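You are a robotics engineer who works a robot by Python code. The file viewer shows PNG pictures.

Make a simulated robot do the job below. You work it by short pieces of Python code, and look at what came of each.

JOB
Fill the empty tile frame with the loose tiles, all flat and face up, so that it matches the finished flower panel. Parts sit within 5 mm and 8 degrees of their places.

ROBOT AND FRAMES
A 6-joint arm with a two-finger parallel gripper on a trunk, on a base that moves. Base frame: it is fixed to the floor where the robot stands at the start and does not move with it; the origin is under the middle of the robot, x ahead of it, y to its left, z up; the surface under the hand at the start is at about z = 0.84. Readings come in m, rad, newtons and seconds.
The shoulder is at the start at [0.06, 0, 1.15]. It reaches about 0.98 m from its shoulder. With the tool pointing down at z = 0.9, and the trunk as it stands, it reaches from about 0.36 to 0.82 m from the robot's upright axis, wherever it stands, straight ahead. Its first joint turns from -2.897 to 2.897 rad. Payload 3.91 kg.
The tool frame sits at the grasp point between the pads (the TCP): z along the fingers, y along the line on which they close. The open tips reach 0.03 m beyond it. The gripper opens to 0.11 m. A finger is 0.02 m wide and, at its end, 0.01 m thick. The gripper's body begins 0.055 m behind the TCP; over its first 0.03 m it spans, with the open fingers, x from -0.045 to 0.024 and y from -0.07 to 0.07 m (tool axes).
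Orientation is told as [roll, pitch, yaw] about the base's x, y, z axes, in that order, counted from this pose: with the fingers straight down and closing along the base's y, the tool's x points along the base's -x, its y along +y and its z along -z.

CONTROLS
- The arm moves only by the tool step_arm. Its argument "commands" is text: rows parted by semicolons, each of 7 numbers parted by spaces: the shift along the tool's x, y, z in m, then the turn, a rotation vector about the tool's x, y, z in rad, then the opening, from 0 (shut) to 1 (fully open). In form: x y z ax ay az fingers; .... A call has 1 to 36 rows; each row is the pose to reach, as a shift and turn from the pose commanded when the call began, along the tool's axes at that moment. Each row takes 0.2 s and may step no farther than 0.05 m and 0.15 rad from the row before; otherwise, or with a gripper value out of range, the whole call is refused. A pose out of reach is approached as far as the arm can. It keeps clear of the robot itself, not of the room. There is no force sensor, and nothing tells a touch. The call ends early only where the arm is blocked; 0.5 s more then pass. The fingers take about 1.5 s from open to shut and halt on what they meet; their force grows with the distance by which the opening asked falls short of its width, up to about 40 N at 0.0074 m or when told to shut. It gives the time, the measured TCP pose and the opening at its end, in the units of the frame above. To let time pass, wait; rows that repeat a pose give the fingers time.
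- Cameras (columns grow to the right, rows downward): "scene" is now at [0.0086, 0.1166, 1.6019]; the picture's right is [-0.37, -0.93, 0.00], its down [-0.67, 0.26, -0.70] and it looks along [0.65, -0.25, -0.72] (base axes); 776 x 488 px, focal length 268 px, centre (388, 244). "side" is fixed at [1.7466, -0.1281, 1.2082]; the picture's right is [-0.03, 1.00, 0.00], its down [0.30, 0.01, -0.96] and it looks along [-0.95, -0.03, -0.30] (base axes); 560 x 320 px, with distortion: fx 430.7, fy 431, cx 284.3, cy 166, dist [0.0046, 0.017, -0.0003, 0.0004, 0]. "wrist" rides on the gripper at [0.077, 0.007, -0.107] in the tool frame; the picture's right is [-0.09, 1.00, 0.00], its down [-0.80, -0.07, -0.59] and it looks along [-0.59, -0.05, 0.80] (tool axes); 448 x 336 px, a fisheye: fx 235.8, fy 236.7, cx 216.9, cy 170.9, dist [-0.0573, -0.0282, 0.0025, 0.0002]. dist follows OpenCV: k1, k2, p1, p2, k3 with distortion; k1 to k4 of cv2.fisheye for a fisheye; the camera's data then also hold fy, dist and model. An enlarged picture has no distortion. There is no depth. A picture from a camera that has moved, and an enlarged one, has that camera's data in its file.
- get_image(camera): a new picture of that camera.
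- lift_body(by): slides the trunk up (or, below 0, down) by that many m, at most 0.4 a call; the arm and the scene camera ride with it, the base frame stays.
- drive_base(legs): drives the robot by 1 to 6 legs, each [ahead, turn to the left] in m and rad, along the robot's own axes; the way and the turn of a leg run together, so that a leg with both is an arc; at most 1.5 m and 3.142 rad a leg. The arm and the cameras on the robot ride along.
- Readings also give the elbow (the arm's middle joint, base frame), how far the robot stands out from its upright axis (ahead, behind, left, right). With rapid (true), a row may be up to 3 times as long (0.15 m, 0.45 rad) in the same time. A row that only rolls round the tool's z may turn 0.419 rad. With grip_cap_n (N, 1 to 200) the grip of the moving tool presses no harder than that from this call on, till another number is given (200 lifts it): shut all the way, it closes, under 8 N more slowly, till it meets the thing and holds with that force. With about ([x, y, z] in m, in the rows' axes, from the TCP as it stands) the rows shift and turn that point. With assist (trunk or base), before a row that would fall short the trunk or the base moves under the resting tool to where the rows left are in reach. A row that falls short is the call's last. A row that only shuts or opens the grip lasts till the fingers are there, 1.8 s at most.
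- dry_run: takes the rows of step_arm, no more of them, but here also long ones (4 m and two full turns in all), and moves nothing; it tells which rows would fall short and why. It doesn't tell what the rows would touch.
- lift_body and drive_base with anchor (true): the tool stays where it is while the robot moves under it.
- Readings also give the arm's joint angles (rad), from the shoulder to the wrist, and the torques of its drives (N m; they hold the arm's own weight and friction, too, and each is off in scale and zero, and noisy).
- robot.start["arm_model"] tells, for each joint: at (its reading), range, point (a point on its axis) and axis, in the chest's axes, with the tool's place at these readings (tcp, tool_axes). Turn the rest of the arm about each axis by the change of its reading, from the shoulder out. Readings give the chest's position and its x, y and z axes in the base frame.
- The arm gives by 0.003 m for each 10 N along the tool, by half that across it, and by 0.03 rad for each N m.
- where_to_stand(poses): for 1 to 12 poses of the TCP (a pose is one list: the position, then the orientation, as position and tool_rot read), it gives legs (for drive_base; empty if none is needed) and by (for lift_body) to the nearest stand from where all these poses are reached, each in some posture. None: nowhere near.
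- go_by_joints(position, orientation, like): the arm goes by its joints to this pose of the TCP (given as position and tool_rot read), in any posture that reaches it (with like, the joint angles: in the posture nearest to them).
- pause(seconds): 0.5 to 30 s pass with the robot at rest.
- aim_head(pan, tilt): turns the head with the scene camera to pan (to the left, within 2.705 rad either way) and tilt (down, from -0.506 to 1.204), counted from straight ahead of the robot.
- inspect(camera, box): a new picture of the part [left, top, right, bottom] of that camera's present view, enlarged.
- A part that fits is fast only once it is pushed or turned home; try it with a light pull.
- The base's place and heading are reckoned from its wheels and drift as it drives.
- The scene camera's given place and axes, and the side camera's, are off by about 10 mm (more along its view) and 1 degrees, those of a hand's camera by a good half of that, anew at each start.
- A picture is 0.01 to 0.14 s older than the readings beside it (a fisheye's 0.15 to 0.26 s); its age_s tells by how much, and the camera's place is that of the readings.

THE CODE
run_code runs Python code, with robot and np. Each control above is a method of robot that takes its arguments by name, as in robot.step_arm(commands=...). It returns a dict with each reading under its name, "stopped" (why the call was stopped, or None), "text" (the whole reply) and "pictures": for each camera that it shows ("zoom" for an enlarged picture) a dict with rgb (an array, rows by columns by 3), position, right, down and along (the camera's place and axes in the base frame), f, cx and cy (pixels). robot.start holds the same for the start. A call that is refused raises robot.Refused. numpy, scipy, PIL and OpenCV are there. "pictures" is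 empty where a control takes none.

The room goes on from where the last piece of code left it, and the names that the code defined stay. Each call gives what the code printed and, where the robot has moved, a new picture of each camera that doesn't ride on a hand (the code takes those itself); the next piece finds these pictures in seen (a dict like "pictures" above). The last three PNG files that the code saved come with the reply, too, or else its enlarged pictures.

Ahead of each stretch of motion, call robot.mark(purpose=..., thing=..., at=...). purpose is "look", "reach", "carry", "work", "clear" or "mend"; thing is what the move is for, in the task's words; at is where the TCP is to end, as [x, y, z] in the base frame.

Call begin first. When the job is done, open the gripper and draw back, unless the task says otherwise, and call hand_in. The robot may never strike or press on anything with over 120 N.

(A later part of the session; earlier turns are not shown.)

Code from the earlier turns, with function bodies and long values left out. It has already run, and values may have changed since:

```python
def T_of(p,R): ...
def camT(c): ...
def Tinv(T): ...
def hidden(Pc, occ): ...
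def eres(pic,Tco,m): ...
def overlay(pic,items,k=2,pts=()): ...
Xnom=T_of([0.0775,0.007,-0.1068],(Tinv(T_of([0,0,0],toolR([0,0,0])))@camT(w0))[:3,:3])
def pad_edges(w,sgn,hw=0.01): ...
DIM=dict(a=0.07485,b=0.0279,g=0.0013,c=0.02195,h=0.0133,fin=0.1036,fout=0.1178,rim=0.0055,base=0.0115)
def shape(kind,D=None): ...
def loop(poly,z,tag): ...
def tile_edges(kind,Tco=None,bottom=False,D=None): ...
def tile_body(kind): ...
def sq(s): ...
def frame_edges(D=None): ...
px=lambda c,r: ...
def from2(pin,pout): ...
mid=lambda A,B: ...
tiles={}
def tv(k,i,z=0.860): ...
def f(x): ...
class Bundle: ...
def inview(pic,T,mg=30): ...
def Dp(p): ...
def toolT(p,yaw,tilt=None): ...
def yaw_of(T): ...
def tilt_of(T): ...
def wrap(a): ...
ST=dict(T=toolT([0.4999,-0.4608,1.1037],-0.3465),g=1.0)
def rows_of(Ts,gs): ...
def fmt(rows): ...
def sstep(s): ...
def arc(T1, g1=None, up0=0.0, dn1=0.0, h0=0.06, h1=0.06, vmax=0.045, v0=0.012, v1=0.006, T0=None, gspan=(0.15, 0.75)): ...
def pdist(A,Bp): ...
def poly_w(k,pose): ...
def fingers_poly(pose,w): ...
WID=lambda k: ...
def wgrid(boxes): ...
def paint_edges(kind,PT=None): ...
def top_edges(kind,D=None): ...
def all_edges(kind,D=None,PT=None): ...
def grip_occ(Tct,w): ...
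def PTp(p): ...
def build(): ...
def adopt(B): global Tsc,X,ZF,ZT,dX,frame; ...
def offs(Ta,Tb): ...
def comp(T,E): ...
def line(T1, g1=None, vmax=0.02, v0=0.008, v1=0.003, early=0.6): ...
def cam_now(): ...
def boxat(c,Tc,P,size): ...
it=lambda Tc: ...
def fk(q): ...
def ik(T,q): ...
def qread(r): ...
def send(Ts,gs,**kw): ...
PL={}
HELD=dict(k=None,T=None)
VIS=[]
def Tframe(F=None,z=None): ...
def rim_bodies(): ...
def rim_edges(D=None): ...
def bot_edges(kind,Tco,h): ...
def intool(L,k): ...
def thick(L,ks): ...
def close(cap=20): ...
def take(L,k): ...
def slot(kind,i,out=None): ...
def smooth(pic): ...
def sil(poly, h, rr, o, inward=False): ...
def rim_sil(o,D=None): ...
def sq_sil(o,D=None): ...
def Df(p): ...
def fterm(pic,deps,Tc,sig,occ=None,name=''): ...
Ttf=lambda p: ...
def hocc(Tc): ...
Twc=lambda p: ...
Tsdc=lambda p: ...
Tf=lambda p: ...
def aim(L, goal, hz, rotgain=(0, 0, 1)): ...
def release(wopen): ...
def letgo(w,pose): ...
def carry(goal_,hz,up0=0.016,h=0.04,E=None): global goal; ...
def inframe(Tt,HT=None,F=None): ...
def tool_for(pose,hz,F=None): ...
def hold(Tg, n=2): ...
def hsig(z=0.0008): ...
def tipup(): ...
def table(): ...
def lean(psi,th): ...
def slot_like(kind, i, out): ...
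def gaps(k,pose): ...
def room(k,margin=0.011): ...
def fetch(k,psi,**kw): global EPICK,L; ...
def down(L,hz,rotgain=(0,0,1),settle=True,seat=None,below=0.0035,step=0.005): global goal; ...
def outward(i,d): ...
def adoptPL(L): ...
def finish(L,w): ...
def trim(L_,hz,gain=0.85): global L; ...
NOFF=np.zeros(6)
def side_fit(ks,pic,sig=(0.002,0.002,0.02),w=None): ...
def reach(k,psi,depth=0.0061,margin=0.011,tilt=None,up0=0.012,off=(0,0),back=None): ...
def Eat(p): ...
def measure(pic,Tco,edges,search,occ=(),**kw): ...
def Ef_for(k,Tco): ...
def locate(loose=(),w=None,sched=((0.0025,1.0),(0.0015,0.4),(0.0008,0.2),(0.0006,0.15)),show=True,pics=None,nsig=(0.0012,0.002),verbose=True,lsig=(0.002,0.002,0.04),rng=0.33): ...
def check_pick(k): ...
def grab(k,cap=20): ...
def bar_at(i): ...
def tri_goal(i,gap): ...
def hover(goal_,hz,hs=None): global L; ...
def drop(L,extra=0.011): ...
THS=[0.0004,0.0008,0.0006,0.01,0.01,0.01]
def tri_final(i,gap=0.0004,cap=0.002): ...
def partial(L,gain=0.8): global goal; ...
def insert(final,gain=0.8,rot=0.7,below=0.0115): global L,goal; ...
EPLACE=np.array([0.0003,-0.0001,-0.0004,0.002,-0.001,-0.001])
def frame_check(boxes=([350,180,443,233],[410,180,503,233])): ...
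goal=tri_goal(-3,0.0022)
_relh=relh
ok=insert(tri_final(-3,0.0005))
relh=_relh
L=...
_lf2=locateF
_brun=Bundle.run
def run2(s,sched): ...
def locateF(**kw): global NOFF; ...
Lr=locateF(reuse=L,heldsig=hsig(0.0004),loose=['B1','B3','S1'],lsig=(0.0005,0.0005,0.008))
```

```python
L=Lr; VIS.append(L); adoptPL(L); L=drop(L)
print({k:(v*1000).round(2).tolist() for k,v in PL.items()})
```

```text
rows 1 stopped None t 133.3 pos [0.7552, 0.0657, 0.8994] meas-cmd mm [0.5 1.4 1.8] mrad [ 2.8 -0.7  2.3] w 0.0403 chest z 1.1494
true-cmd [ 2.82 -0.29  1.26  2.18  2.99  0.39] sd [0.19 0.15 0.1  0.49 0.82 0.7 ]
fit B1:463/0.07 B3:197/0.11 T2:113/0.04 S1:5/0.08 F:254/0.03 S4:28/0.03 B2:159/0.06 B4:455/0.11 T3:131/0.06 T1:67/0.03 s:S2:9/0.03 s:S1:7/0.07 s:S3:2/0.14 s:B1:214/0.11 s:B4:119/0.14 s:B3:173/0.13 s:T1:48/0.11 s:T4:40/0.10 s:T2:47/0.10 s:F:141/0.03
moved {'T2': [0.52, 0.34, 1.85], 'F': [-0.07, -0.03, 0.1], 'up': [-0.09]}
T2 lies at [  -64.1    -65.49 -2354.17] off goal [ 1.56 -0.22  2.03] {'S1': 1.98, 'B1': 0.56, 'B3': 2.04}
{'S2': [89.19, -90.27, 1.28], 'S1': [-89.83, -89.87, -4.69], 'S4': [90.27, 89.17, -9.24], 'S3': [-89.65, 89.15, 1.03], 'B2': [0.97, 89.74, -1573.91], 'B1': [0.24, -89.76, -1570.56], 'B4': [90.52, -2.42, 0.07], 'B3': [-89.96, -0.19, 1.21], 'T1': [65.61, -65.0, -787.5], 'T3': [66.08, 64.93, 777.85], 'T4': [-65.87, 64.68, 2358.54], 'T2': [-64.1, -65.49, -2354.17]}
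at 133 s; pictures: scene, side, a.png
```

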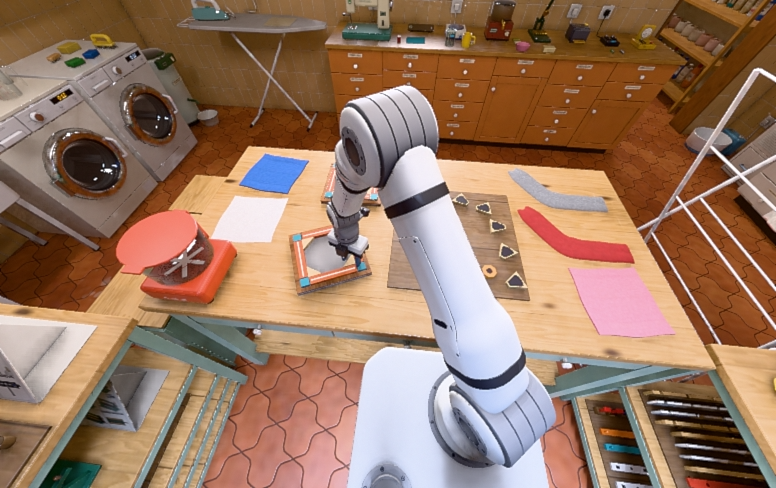

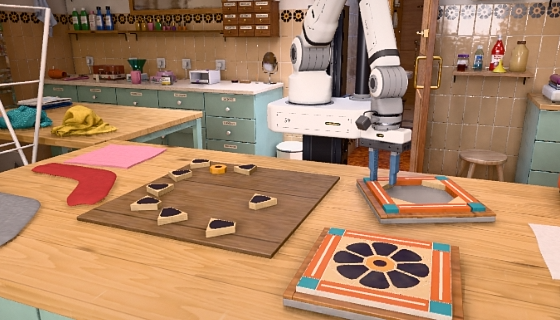

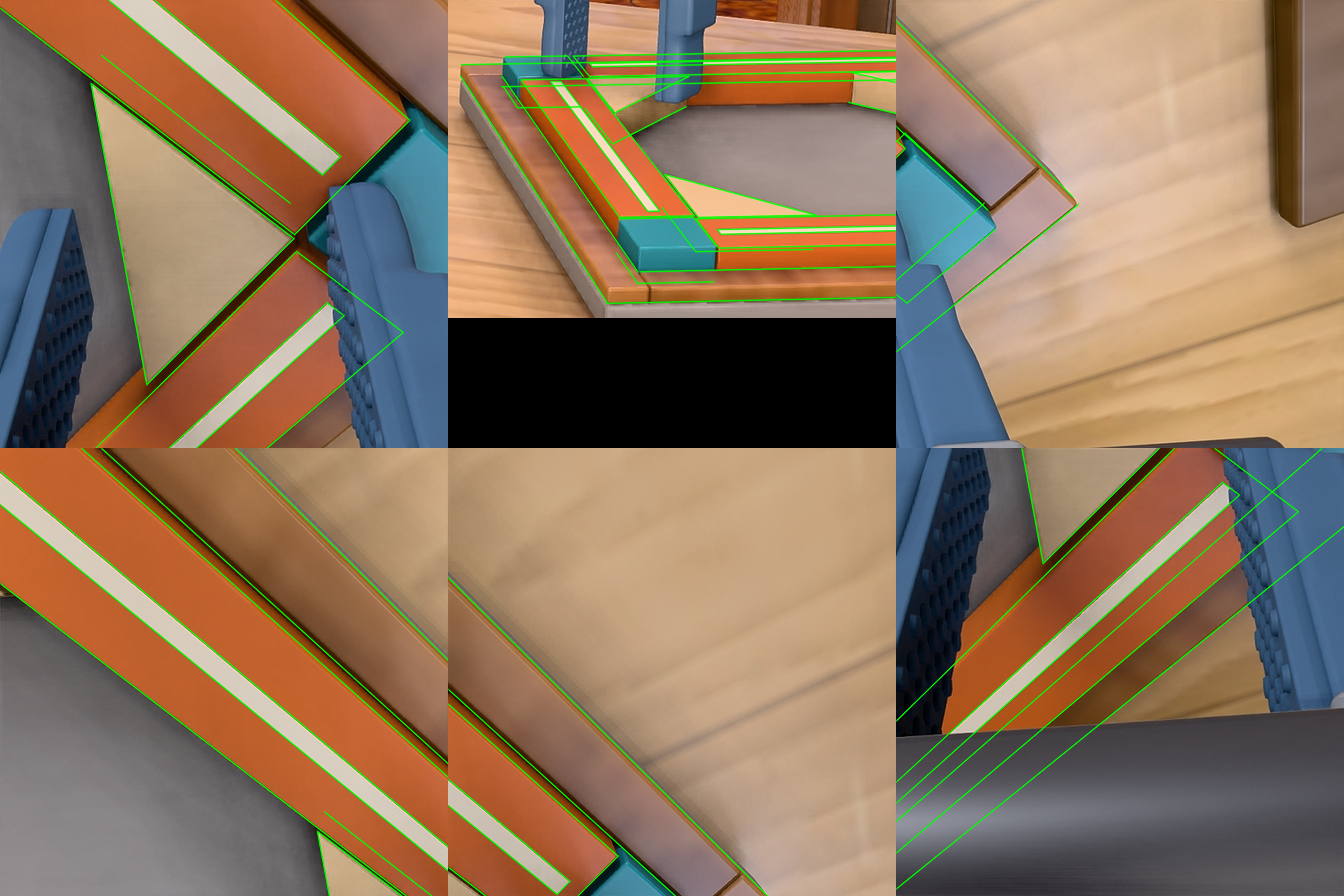

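```python
from scipy.optimize import minimize
def ax_goal(i,gap,cap=0.002):
    g=slot('P',i,0); u=outward(i,1.0); b_=bar_at(i); d=pdist(poly_w('P',g),poly_w('B',PL[b_]))-gap
    g[:2]+=u*min(d,cap); g[2]=wrap(g[2]); return g
def best_goal(kind,g0,PLs=None,pull=0.02):
    PLs=PL if PLs is None else PLs; nb=[poly_w(k[0],v) for k,v in PLs.items() if pdist(poly_w(kind,g0),poly_w(k[0],v))<0.008]
    def f(x):
        P_=poly_w(kind,g0+x*[0.001,0.001,0.02]); d=np.array([pdist(P_,q) for q in nb])*1000
        return np.log(np.exp(-d*6).sum())/6+pull*(x@x)
    return g0+minimize(f,np.zeros(3),method='Nelder-Mead',options=dict(initial_simplex=np.r_[np.zeros((1,3)),np.eye(3)*0.7],xatol=0.01,fatol=0.001)).x*[0.001,0.001,0.02]
sim=dict(PL)
for i in (0,2,4,-2): sim['P%d'%(i+20)]=ax_goal(i,0.0005); print(i,((sim['P%d'%(i+20)]-slot('P',i,0))[:2]*1000).round(1),gaps('P',sim['P%d'%(i+20)]),'entry',gaps('P',ax_goal(i,0.0022)))
for i in (1,3,-3,-1):
    g=best_goal('P',slot('P',i,0.001),sim); print(i,((g-slot('P',i,0))*1000).round(1),sorted(round(pdist(poly_w('P',g),poly_w(k[0],v))*1000,1) for k,v in sim.items())[:4])
PHS=[0.0003,0.0006,0.0005,0.008,0.005,0.008]
EPLACE=np.array([0.0005,-0.0002,-0.0005,0.002,0.001,-0.001])
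if fetch('P6',tiles['P6'][2]+np.pi/2):
    hover(ax_goal(0,0.0022),0.0168,hs=PHS)
```

```text
0 [2. 0.] {'B4': 0.92, 'T1': 3.38, 'T3': 3.17} entry {'B4': 2.2, 'T1': 3.29, 'T3': 3.28}
2 [0.  1.6] {'B2': 0.5, 'T3': 4.45, 'T4': 4.37} entry {'B2': 2.2, 'T3': 4.37, 'T4': 3.87}
4 [-1.8  0. ] {'B3': 0.5, 'T4': 2.94, 'T2': 4.35} entry {'B3': 2.2, 'T4': 3.53, 'T2': 3.7}
-2 [ 0.  -1.7] {'B1': 0.5, 'T1': 4.06, 'T2': 2.48} entry {'B1': 2.2, 'T1': 3.69, 'T2': 2.98}
1 [0.6 0.4 0. ] [np.float64(2.1), np.float64(2.2), np.float64(2.2), np.float64(2.6)]
3 [-0.6  0.5  0. ] [np.float64(2.2), np.float64(2.2), np.float64(2.3), np.float64(2.3)]
-3 [-0.3 -0.2  0. ] [np.float64(2.1), np.float64(2.1), np.float64(2.1), np.float64(2.4)]
-1 [ 0.6 -0.4  0. ] [np.float64(2.2), np.float64(2.2), np.float64(2.3), np.float64(2.5)]
room [(29.8, 'C'), (76.0, 'C')]
rows 16 stopped None t 136.8 pos [0.6154, -0.2744, 0.8846] meas-cmd mm [-0.1 -0.1 -0. ] mrad [0.6 1.9 1.8] w 0.0626 chest z 1.1494
before closing: tile in tool [-0.1 -0.9 29. ] n 278 med 0.05 moved [ 0.   0.  -0.8]
rows 1 stopped None t 138.1 pos [0.6151, -0.2743, 0.8848] meas-cmd mm [-0.4  0.   0.2] mrad [0.6 1.9 1.8] w 0.051 chest z 1.1493
true-cmd [ 0.71 -0.62 -0.75 -0.26  0.45  0.56] sd [0.27 0.27 0.11 1.46 1.36 1.66]
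fit P6:239/0.05 C:149/0.05 P8:48/0.07 moved {'P6': [-0.49, 0.45, 0.19]}
in tool [-0.34 -0.06 23.45] yaw in tool -1.5694
yaw 0.89 -> 1.65
rows 18 stopped None t 142.0 pos [0.8637, 0.1393, 0.9082] meas-cmd mm [-0.5  0.4  1.1] mrad [ 4.7  1.8 -4.3] w 0.051 chest z 1.1493
true-cmd [ 0.83 -1.21 -0.19  5.23  0.71 -5.11] sd [0.13 0.18 0.08 0.66 0.61 0.67]
fit B4:291/0.06 T1:85/0.02 T3:71/0.04 P6:252/0.05 F:339/0.10 B3:508/0.08 T4:96/0.13 S2:35/0.11 B1:236/0.12 T2:147/0.06 S1:35/0.21 s:S2:9/0.13 s:S4:4/0.06 s:S3:11/0.06 s:B2:190/0.05 s:B1:96/0.09 s:B4:214/0.11 s:B3:116/0.17 s:T1:48/0.10 s:T3:48/0.17 s:T4:13/0.07 s:T2:50/0.05 s:F:115/0.10 s:P6:63/0.06
moved {'S2': [0.28, -0.12, -0.26], 'T4': [0.17, 0.35, -0.02], 'T2': [-0.1, 0.04, 0.14], 'F': [0.05, -0.05, -0.2], 'up': [0.03]}
held change [ 0.03  0.06 -0.09  1.51  0.4   0.5 ] hz 17.00 tilt [0.1 4.7] OFF GOAL [ 0.24 -0.84 -3.4 ]
gaps now {'B4': 1.78, 'T1': 2.48, 'T3': 3.75} at goal {'B4': 2.12, 'T1': 3.24, 'T3': 3.32} tipup 6.8
at 142 s; pictures: scene, side, b.png, a.png
```

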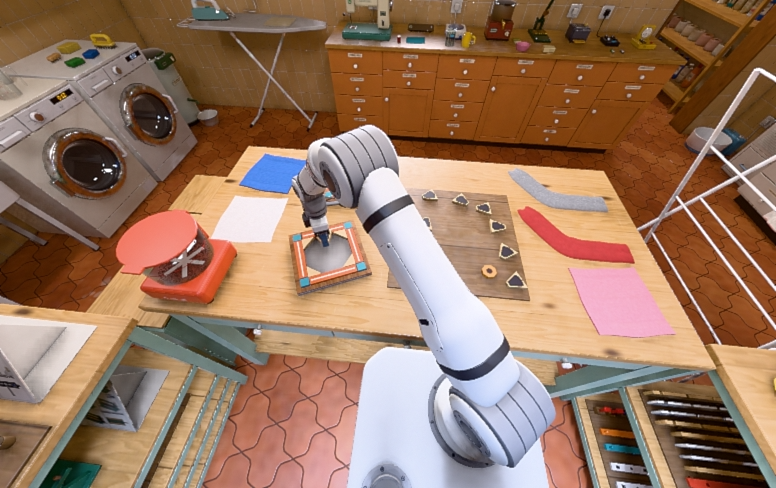

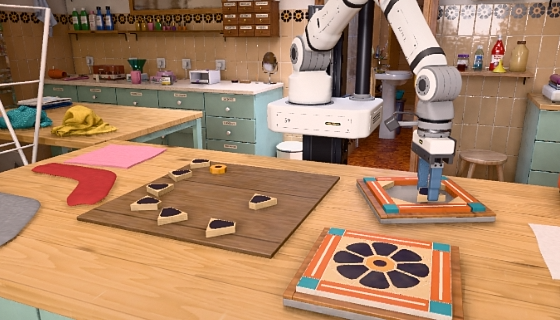

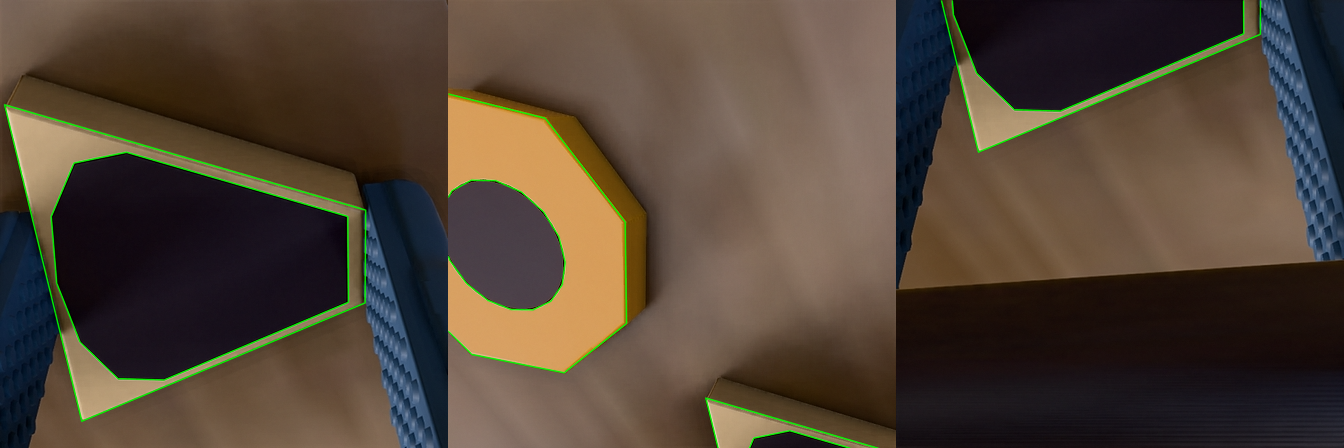

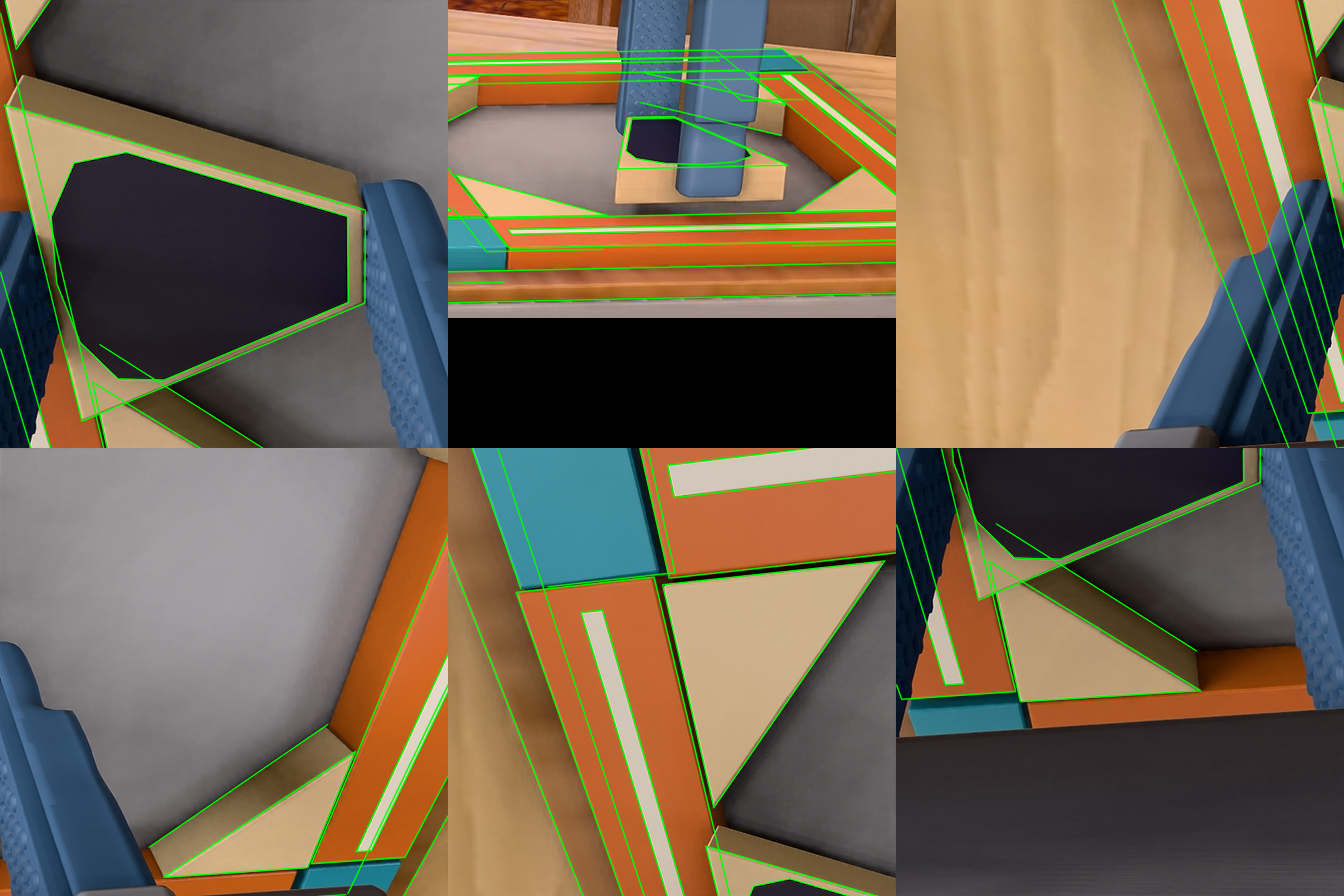

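```python
def offg(L): return np.r_[(L['pose']-goal)[:2],wrap(L['pose'][2]-goal[2])]
if insert(ax_goal(0,0.0005)) and np.abs(offg(L))[:2].max()<0.001: adoptPL(L); L=drop(L)
```

```text
rows 6 stopped None t 143.3 pos [0.8652, 0.1392, 0.8991] meas-cmd mm [-0.1 -0.5  1.7] mrad [ 6.  -1.   0.3] w 0.051 chest z 1.1494
true-cmd [ 1.23 -1.85  0.89  4.3  -1.58  0.65] sd [0.13 0.18 0.08 0.67 0.69 0.67]
fit T1:85/0.02 T3:63/0.03 P6:252/0.05 B4:267/0.06 F:322/0.10 B3:425/0.08 T4:84/0.09 S2:34/0.04 B1:234/0.15 T2:150/0.06 S1:34/0.13 s:S2:9/0.16 s:S4:4/0.05 s:S3:11/0.08 s:B2:188/0.06 s:B1:95/0.09 s:B4:194/0.11 s:B3:115/0.17 s:T1:48/0.08 s:T3:48/0.19 s:T4:13/0.05 s:T2:50/0.05 s:F:115/0.07 s:P6:62/0.07
moved {'B4': [-0.02, 0.06, 0.02], 'F': [0.04, -0.07, -0.23], 'up': [0.06]}
held change [-0.01 -0.02  0.03 -0.21  0.09 -0.04] hz 8.34 tilt [2.3 3.4] OFF GOAL [ 0.46 -0.86  4.73]
gaps {'B4': 0.28, 'T1': 2.92, 'T3': 4.04}
rows 1 stopped None t 144.1 pos [0.8649, 0.1393, 0.899] meas-cmd mm [-0.4 -0.4  1.6] mrad [ 3.1 -3.3  1.3] w 0.0631 chest z 1.1494
true-cmd [ 0.61 -1.7   0.85  4.3  -4.26  0.8 ] sd [0.13 0.18 0.08 0.66 0.65 0.68]
fit B4:380/0.08 T1:84/0.02 T3:79/0.02 P6:289/0.05 F:318/0.09 B3:426/0.08 T4:77/0.06 S2:34/0.03 B1:233/0.15 T2:149/0.05 S1:34/0.14 s:S2:9/0.18 s:S4:4/0.05 s:S3:10/0.06 s:B2:189/0.07 s:B1:85/0.08 s:B4:198/0.12 s:B3:113/0.17 s:T1:48/0.08 s:T3:48/0.17 s:T4:11/0.11 s:T2:46/0.04 s:P6:69/0.06 s:F:119/0.07
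moved {'P6': [-0.59, -0.01, -0.29], 'F': [0.06, -0.07, -0.17], 'up': [0.04]}
P6 lies at [50.28 -0.87  4.44] off goal [-0.14 -0.87  4.44] {'B4': 0.86, 'T1': 2.64, 'T3': 3.89}
at 144 s; pictures: scene, side, a.png
```

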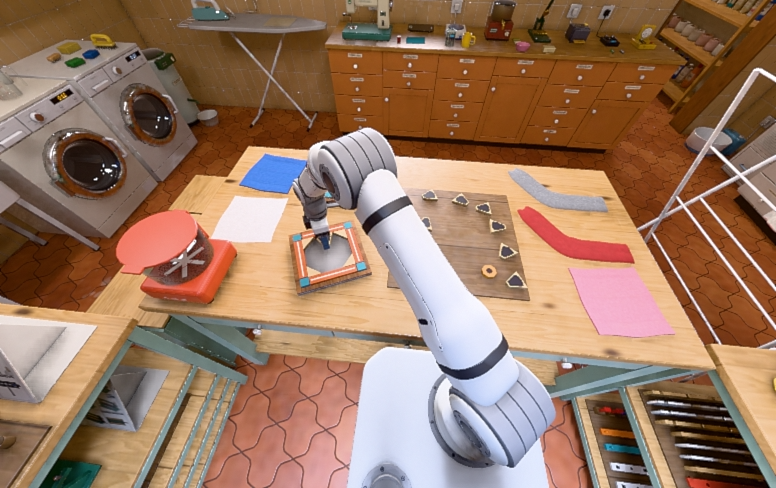

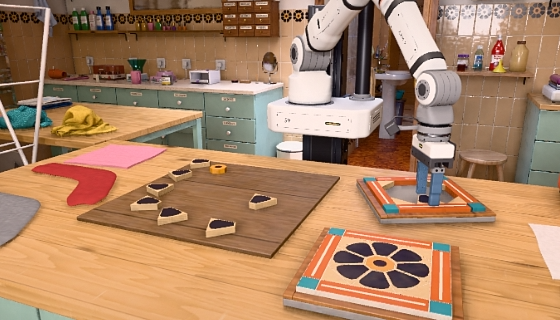

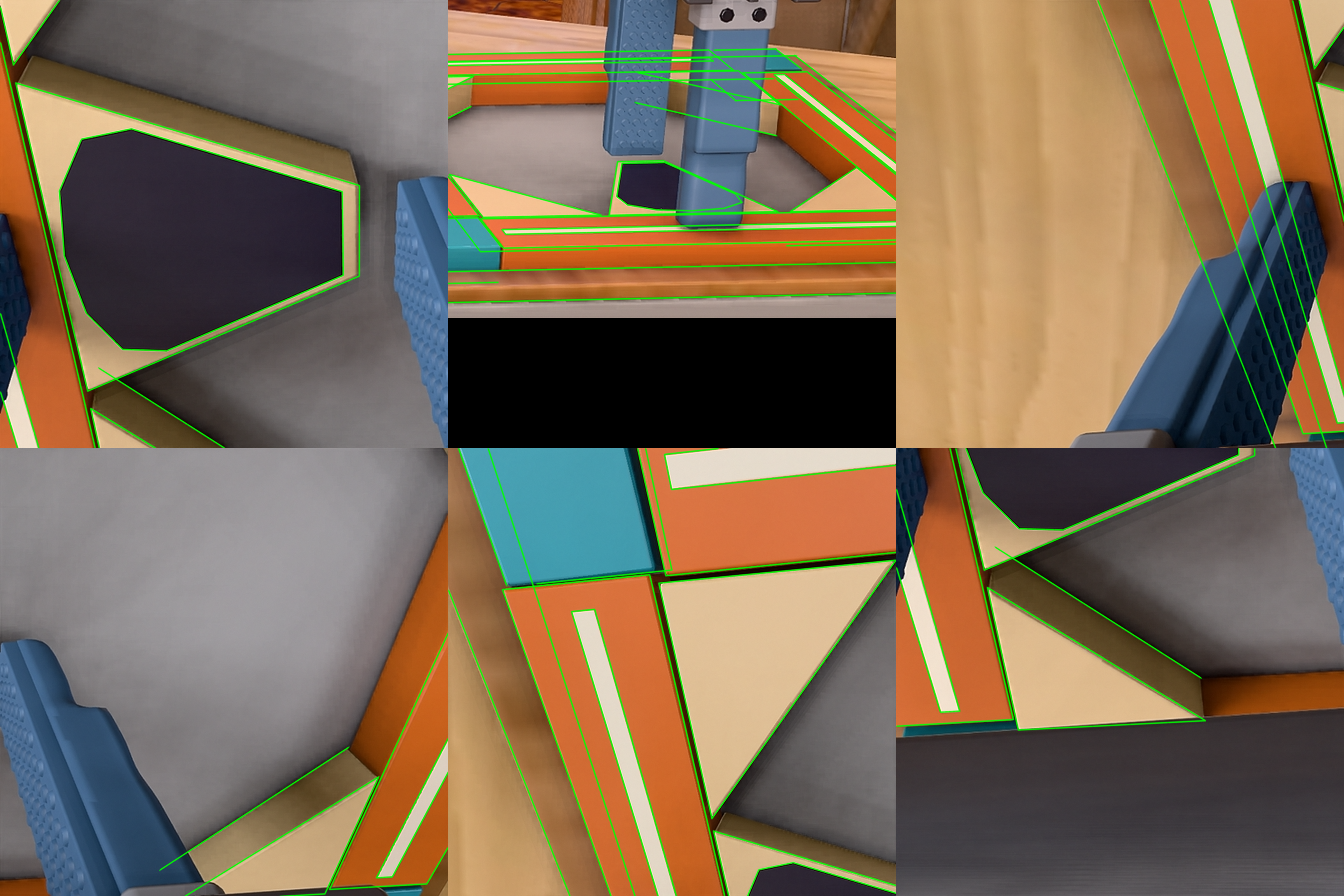

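```python
AX={0:'P6'}
def plan_axial():
    todo=[i for i in (0,2,4,-2) if i not in AX]; base={i:ax_goal(i,0.0005) for i in todo}
    def poses(x):
        d={i:PL[k] for i,k in AX.items()}
        for i,t_ in zip(todo,x): d[i]=base[i]+np.r_[outward(i+2,t_*0.001),0]
        return d
    def clear(x):
        d=poses(x); c=[]
        for i in (1,3,-3,-1):
            P_=poly_w('P',slot('P',i,0)); nb=[d[(j+2)%8-2] for j in (i-1,i+1)]
            gT=min(pdist(P_,poly_w('T',v)) for k,v in PL.items() if k[0]=='T')
            c.append((sum(pdist(P_,poly_w('P',v)) for v in nb)+0.765*gT)/2.765*1000)
        return np.array(c)
    s=minimize(lambda x:np.log(np.exp(-6*clear(x)).sum())/6+0.03*x@x,np.zeros(len(todo)),method='Powell'); x=np.atleast_1d(s.x)
    print('side shifts',dict(zip(todo,x.round(2))),'diagonal play',clear(x).round(2)); return {i:np.r_[outward(i+2,t_*0.001),0] for i,t_ in zip(todo,x)}
sh=plan_axial()
if fetch('P7',tiles['P7'][2]+np.pi/2):
    hover(ax_goal(-2,0.0022)+sh[-2],0.0168,hs=PHS)
```

```text
side shifts {2: np.float64(-0.53), 4: np.float64(-0.73), -2: np.float64(-0.54)} diagonal play [2.34 2.22 2.13 2.09]
room [(28.7, 'C'), (75.5, 'C')]
rows 19 stopped None t 148.3 pos [0.5646, -0.4141, 0.8859] meas-cmd mm [-0.   1.6  1.3] mrad [2.8 4.1 2.9] w 0.063 chest z 1.1494
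before closing: tile in tool [-0.6 -2.3 26.3] n 237 med 0.06 moved [-0.3 -0.5  1.4]
rows 1 stopped None t 149.5 pos [0.5646, -0.4143, 0.886] meas-cmd mm [-0.   1.4  1.4] mrad [2.8 4.1 2.9] w 0.0509 chest z 1.1493
true-cmd [ 1.75  0.62 -0.54  3.56  4.27  2.11] sd [1.11 1.11 0.15 1.85 1.82 2.  ]
fit P7:209/0.05 moved {'P7': [0.7, 1.53, 3.26]}
in tool [-0.51 -0.06 23.66] yaw in tool -1.5709
yaw 0.07 -> 0.08
rows 19 stopped None t 153.4 pos [0.8172, 0.0872, 0.9074] meas-cmd mm [-0.9 -0.   0.1] mrad [ 1.3  0.8 -2. ] w 0.0509 chest z 1.1493
true-cmd [ 1.16 -0.81 -0.21  1.09 -0.36 -3.73] sd [0.18 0.14 0.08 0.69 0.67 0.61]
fit B1:281/0.09 T1:74/0.03 T2:85/0.04 P6:35/0.03 P7:252/0.04 F:337/0.08 B2:520/0.13 T3:94/0.09 S1:54/0.22 B3:229/0.15 T4:145/0.10 S3:33/0.48 s:S2:9/0.17 s:S1:18/0.18 s:S3:7/0.02 s:B2:11/0.50 s:B1:205/0.10 s:B4:135/0.15 s:B3:147/0.13 s:T1:48/0.07 s:T4:59/0.16 s:T2:17/0.05 s:P6:110/0.11 s:F:137/0.06 s:P7:77/0.09
moved {'S1': [0.16, -0.32, 0.84], 'P6': [-0.11, 0.06, -0.13], 'F': [0.01, -0.07, 0.03], 'up': [-0.08]}
held change [-0.02  0.03  0.09 -1.66  0.43 -1.68] hz 17.26 tilt [ 0.6 -0.4] OFF GOAL [ 0.66 -0.6  -4.44]
gaps now {'B1': 1.51, 'T1': 3.61, 'T2': 2.83} at goal {'B1': 2.21, 'T1': 3.88, 'T2': 2.77} tipup 6.9
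at 153 s; pictures: scene, side, b.png, a.png
```

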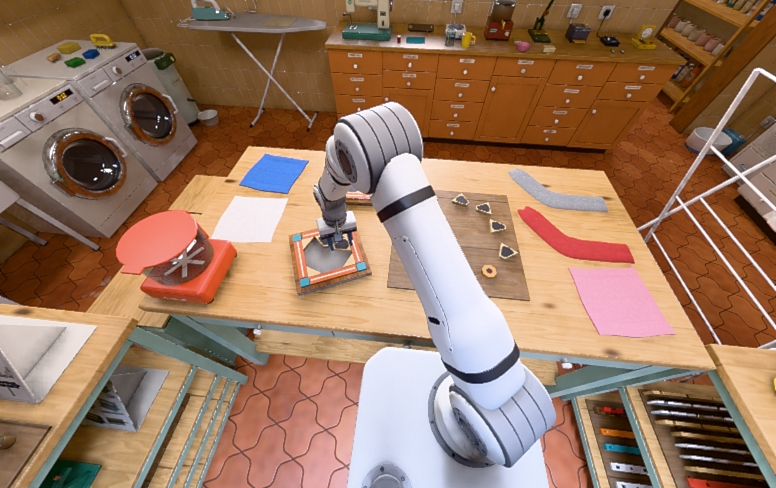

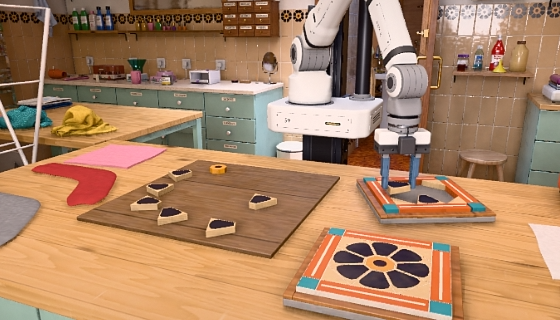

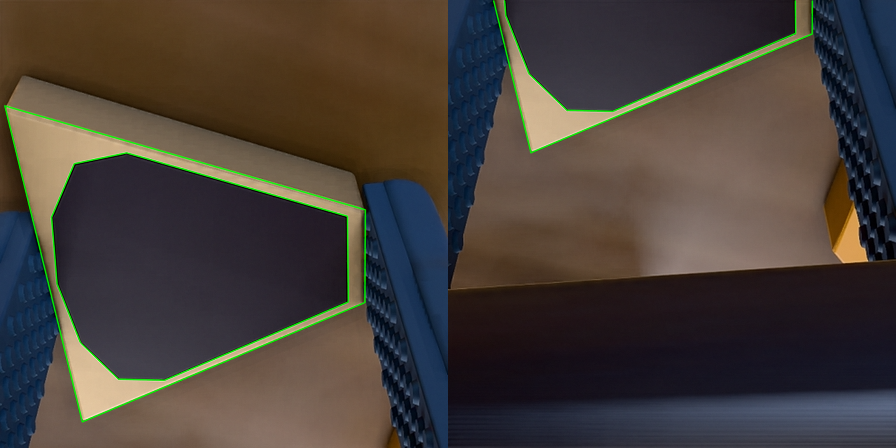

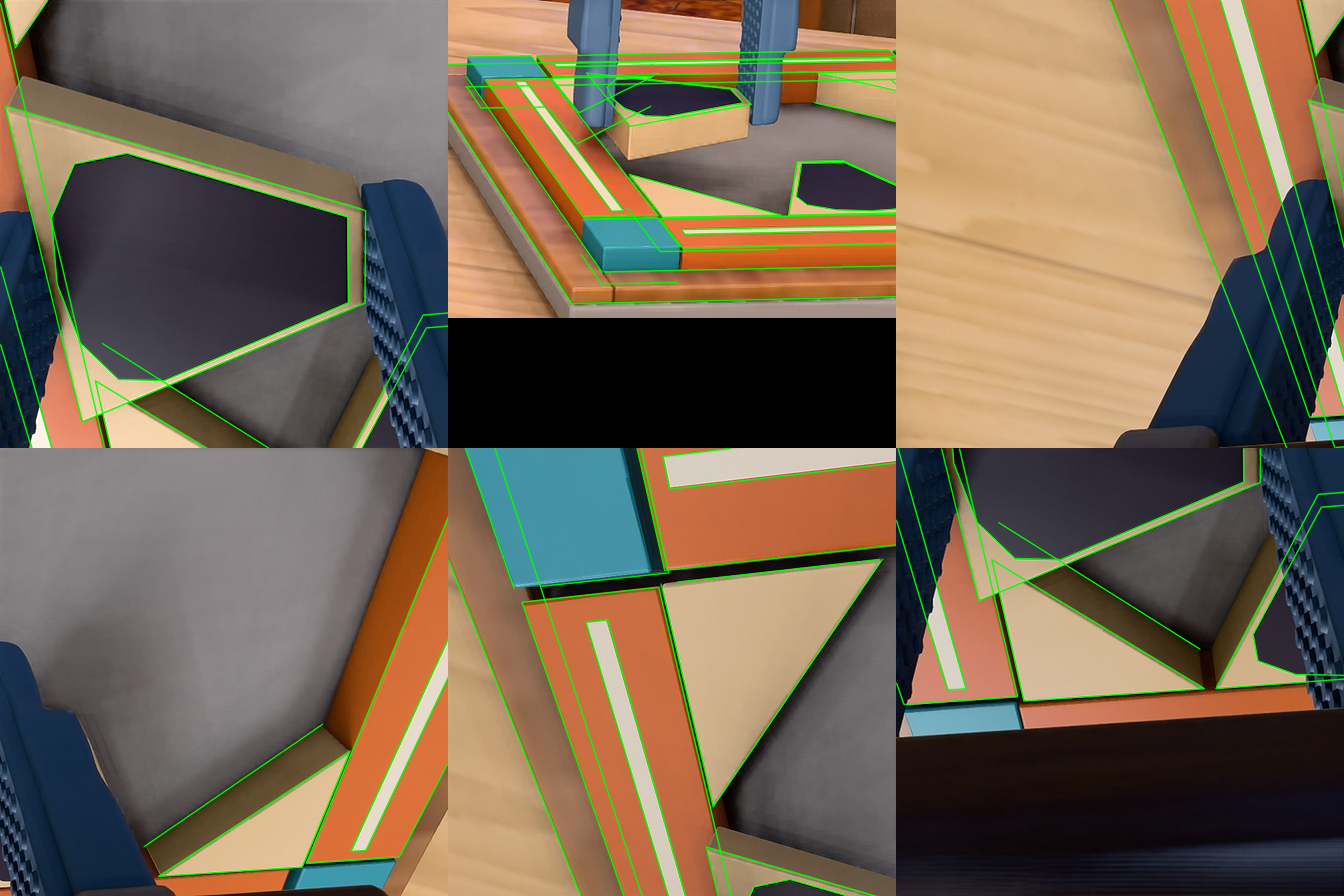

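```python
def insert(final,gain=1.0,rot=0.7,below=0.0115,bias=(-0.0004,0)):
    global L,goal
    d=partial(L,gain); down(L,relh(0.0003),(0,0,rot),seat=(final[:2]+d[:2]+bias-goal[:2]),below=below,step=0.0035); goal=final
    L=locateF(heldsig=hsig(0.0004),loose=[k for k in PL if pdist(poly_w(k[0],PL[k]),poly_w(HELD['k'][0],final))<0.0012],lsig=(0.0004,0.0004,0.006)); print('gaps',gaps(HELD['k'],L['pose']))
    return L['hz']<0.0098 and np.abs(L['tilt']).max()<0.04
if insert(ax_goal(-2,0.0003)+sh[-2]) and np.abs(offg(L))[:2].max()<0.001: adoptPL(L); L=drop(L); AX[-2]='P7'
```

```text
rows 7 stopped None t 154.9 pos [0.8158, 0.0872, 0.8987] meas-cmd mm [-1.3  1.3  1.9] mrad [-0.5 -2.3  3.9] w 0.0509 chest z 1.1494
true-cmd [ 0.52  0.54  1.43 -0.61 -2.06  2.03] sd [0.18 0.14 0.08 0.64 0.68 0.62]
fit T1:63/0.02 T2:86/0.02 P7:252/0.04 B1:268/0.10 F:322/0.06 B2:442/0.14 T3:77/0.13 S1:54/0.11 B3:235/0.13 P6:14/0.04 T4:151/0.10 S3:33/0.20 s:S2:9/0.14 s:S1:18/0.17 s:S3:7/0.06 s:B2:11/0.46 s:B1:198/0.10 s:B4:136/0.14 s:B3:137/0.13 s:T1:48/0.09 s:T4:60/0.16 s:T2:24/0.05 s:P6:110/0.09 s:F:129/0.10 s:P7:77/0.12
moved {'B1': [-0.13, -0.36, -1.31], 'F': [0.02, -0.13, 0.16], 'up': [-0.09]}
held change [-0.   -0.    0.01 -0.05  0.35  0.  ] hz 8.38 tilt [2.1 1.1] OFF GOAL [-0.92  1.43  4.3 ]
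gaps {'B1': 1.6, 'T1': 4.7, 'T2': 1.76}
at 155 s; pictures: scene, side, a.png
```

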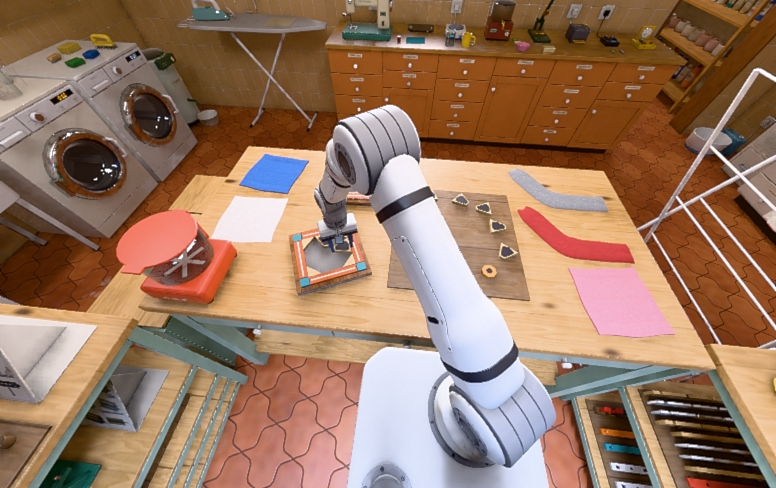

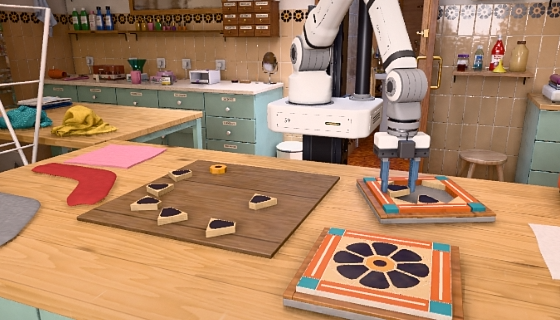

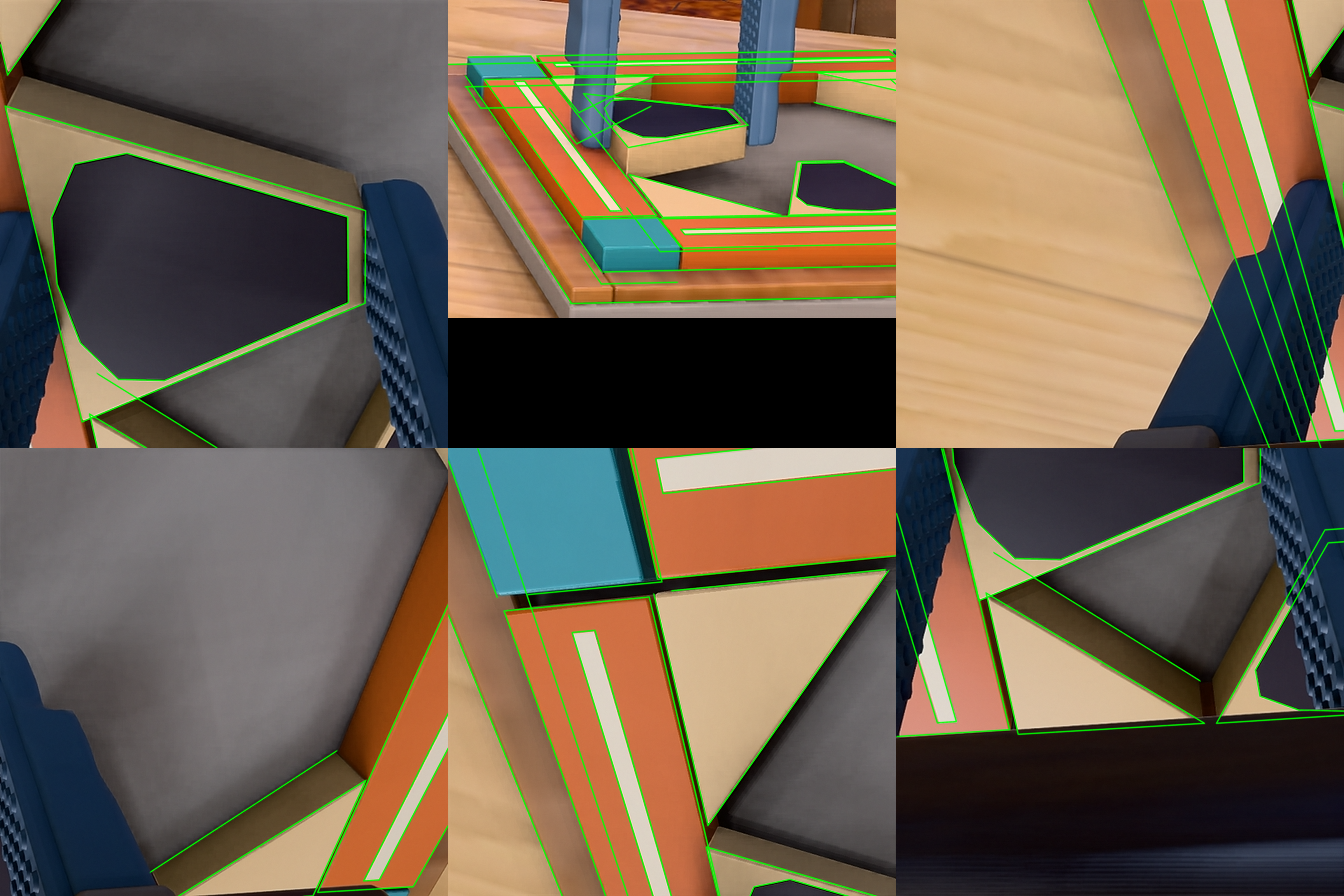

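```python
def nudge(gain=0.85,hz=None):
    global L
    g=L['pose']-gain*offg(L); T=aim(L,g,L['hz'] if hz is None else hz,(0,0,1)); T0=ST['T']
    Ts=[T_of(T0[:3,3]+(T[:3,3]-T0[:3,3])*u,T[:3,:3]) for u in (0.85,0.97,1.0)]
    send(Ts,[ST['g']]*3); L=locateF(heldsig=hsig(0.0003)); print('gaps',gaps(HELD['k'],L['pose']))
adoptPL(L); nudge(0.85,hz=relh(0.0012))
if np.abs(offg(L))[:2].max()<0.0011: adoptPL(L); L=drop(L); AX[-2]='P7'
```

```text
rows 3 stopped None t 155.6 pos [0.8161, 0.087, 0.8986] meas-cmd mm [-1.9  2.3  2.6] mrad [-4.6 -0.7 -0.4] w 0.0509 chest z 1.1494
true-cmd [-0.1   1.48  2.07 -3.66 -2.89 -2.35] sd [0.18 0.14 0.07 0.64 0.66 0.61]
fit T1:66/0.02 T2:86/0.02 P7:252/0.04 B1:271/0.11 F:323/0.05 B2:435/0.14 T3:80/0.12 S1:53/0.13 B3:233/0.13 P6:14/0.05 T4:148/0.10 S3:33/0.12 s:S2:9/0.14 s:S1:17/0.14 s:S3:7/0.09 s:B2:11/0.45 s:B1:199/0.08 s:B4:137/0.13 s:B3:137/0.13 s:T1:48/0.09 s:T4:61/0.16 s:T2:25/0.08 s:P6:110/0.08 s:F:129/0.14 s:P7:77/0.12
moved {'B1': [-0.06, -0.22, -0.69], 'F': [0.01, -0.15, 0.02], 'up': [-0.1]}
held change [-0.   -0.01  0.01 -0.26  0.57 -0.08] hz 8.29 tilt [4.9 1.5] OFF GOAL [-0.65  1.15 -3.69]
gaps {'B1': 1.76, 'T1': 4.85, 'T2': 1.81}
at 156 s; pictures: scene, side, a.png
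```

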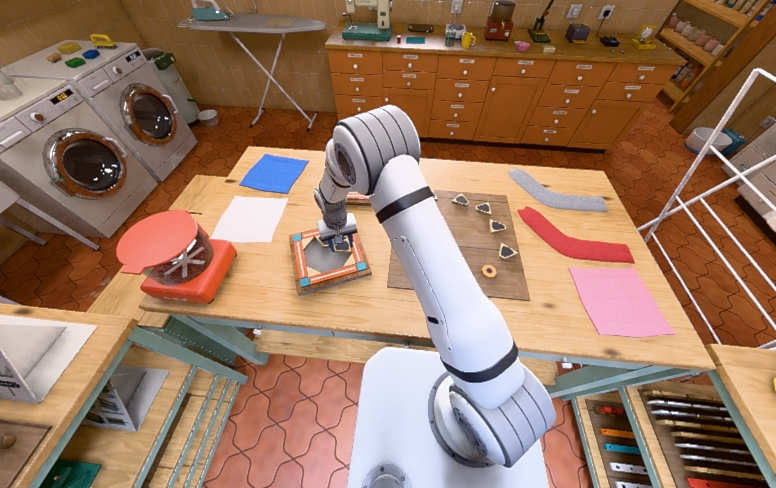

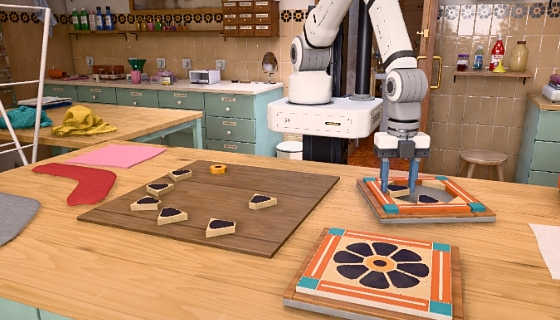

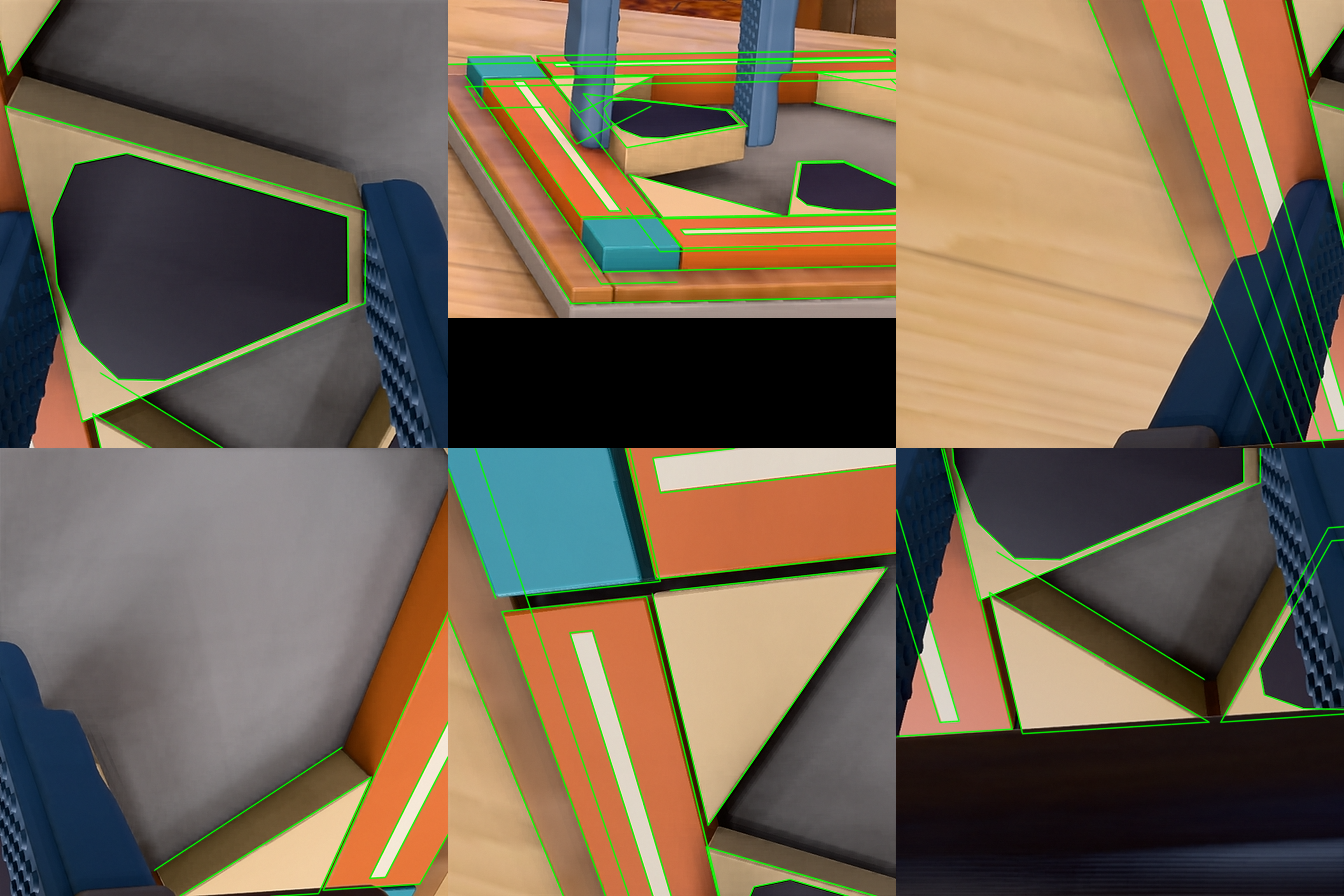

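```python
adoptPL(L)
def relh(m=0.0003): return DIM['h']-tipup()+0.0024+m
T0=ST['T']; Ts=[T_of(T0[:3,3]+[0,0,0.0028*u],T0[:3,:3]) for u in (0.9,0.98,1.0)]
send(Ts,[ST['g']]*3); L=locateF(heldsig=hsig(0.0003),loose=['B1'],lsig=(0.0004,0.0004,0.006)); print('gaps',gaps(HELD['k'],L['pose']))
if np.abs(offg(L))[:2].max()<0.0011 and L['hz']<0.0105: adoptPL(L); L=drop(L); AX[-2]='P7'
```

```text
rows 3 stopped None t 156.4 pos [0.8167, 0.0849, 0.8992] meas-cmd mm [-1.3  0.2  0.4] mrad [-2.6 -0.5 -0.4] w 0.0509 chest z 1.1493
true-cmd [-0.22  0.54 -0.62 -2.21 -1.84 -2.52] sd [0.18 0.14 0.08 0.65 0.68 0.62]
fit B1:266/0.10 T1:65/0.03 T2:87/0.02 P7:252/0.04 F:323/0.07 B2:432/0.14 T3:82/0.16 S1:34/0.08 B3:235/0.13 P6:12/0.04 T4:148/0.11 S3:33/0.08 s:S2:9/0.14 s:S1:17/0.14 s:S3:7/0.13 s:B2:9/0.45 s:B1:197/0.11 s:B4:133/0.12 s:B3:138/0.14 s:T1:48/0.10 s:T4:57/0.16 s:T2:24/0.09 s:P6:108/0.10 s:F:129/0.15 s:P7:76/0.16
moved {'S1': [-0.28, -0.04, 0.51], 'B1': [-2.02, -0.05, 0.8], 'F': [-0.01, -0.15, 0.23], 'up': [-0.09]}
held change [ 0.   -0.03  0.04 -0.07  0.51  0.03] hz 8.42 tilt [3.5 0.8] OFF GOAL [-0.87  0.24 -3.95]
gaps {'B1': 1.09, 'T1': 5.42, 'T2': 1.4}
rows 1 stopped None t 157.2 pos [0.8167, 0.0848, 0.8991] meas-cmd mm [-1.3  0.1  0.3] mrad [-2.6 -0.5 -0.4] w 0.0628 chest z 1.1493
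true-cmd [-0.36 -0.08 -0.63 -2.81 -1.86 -2.23] sd [0.18 0.13 0.07 0.63 0.64 0.64]
fit B1:365/0.09 T1:76/0.02 T2:87/0.02 P6:41/0.06 P7:288/0.05 F:320/0.07 B2:429/0.13 T3:77/0.18 S1:35/0.04 B3:238/0.12 T4:149/0.11 S3:34/0.07 s:S2:9/0.14 s:S1:12/0.06 s:S3:7/0.13 s:B2:9/0.44 s:B1:170/0.10 s:B4:133/0.13 s:B3:137/0.15 s:T1:48/0.11 s:T4:57/0.17 s:T2:29/0.12 s:P6:108/0.09 s:P7:102/0.12 s:F:129/0.13
moved {'P7': [-0.1, -0.22, 0.88], 'F': [-0.02, -0.14, 0.5], 'up': [-0.12]}
P7 lies at [   -1.52   -50.17 -1573.86] off goal [-0.97  0.02 -3.07] {'B1': 0.93, 'T1': 5.61, 'T2': 1.38}
at 157 s; pictures: scene, side, a.png
```

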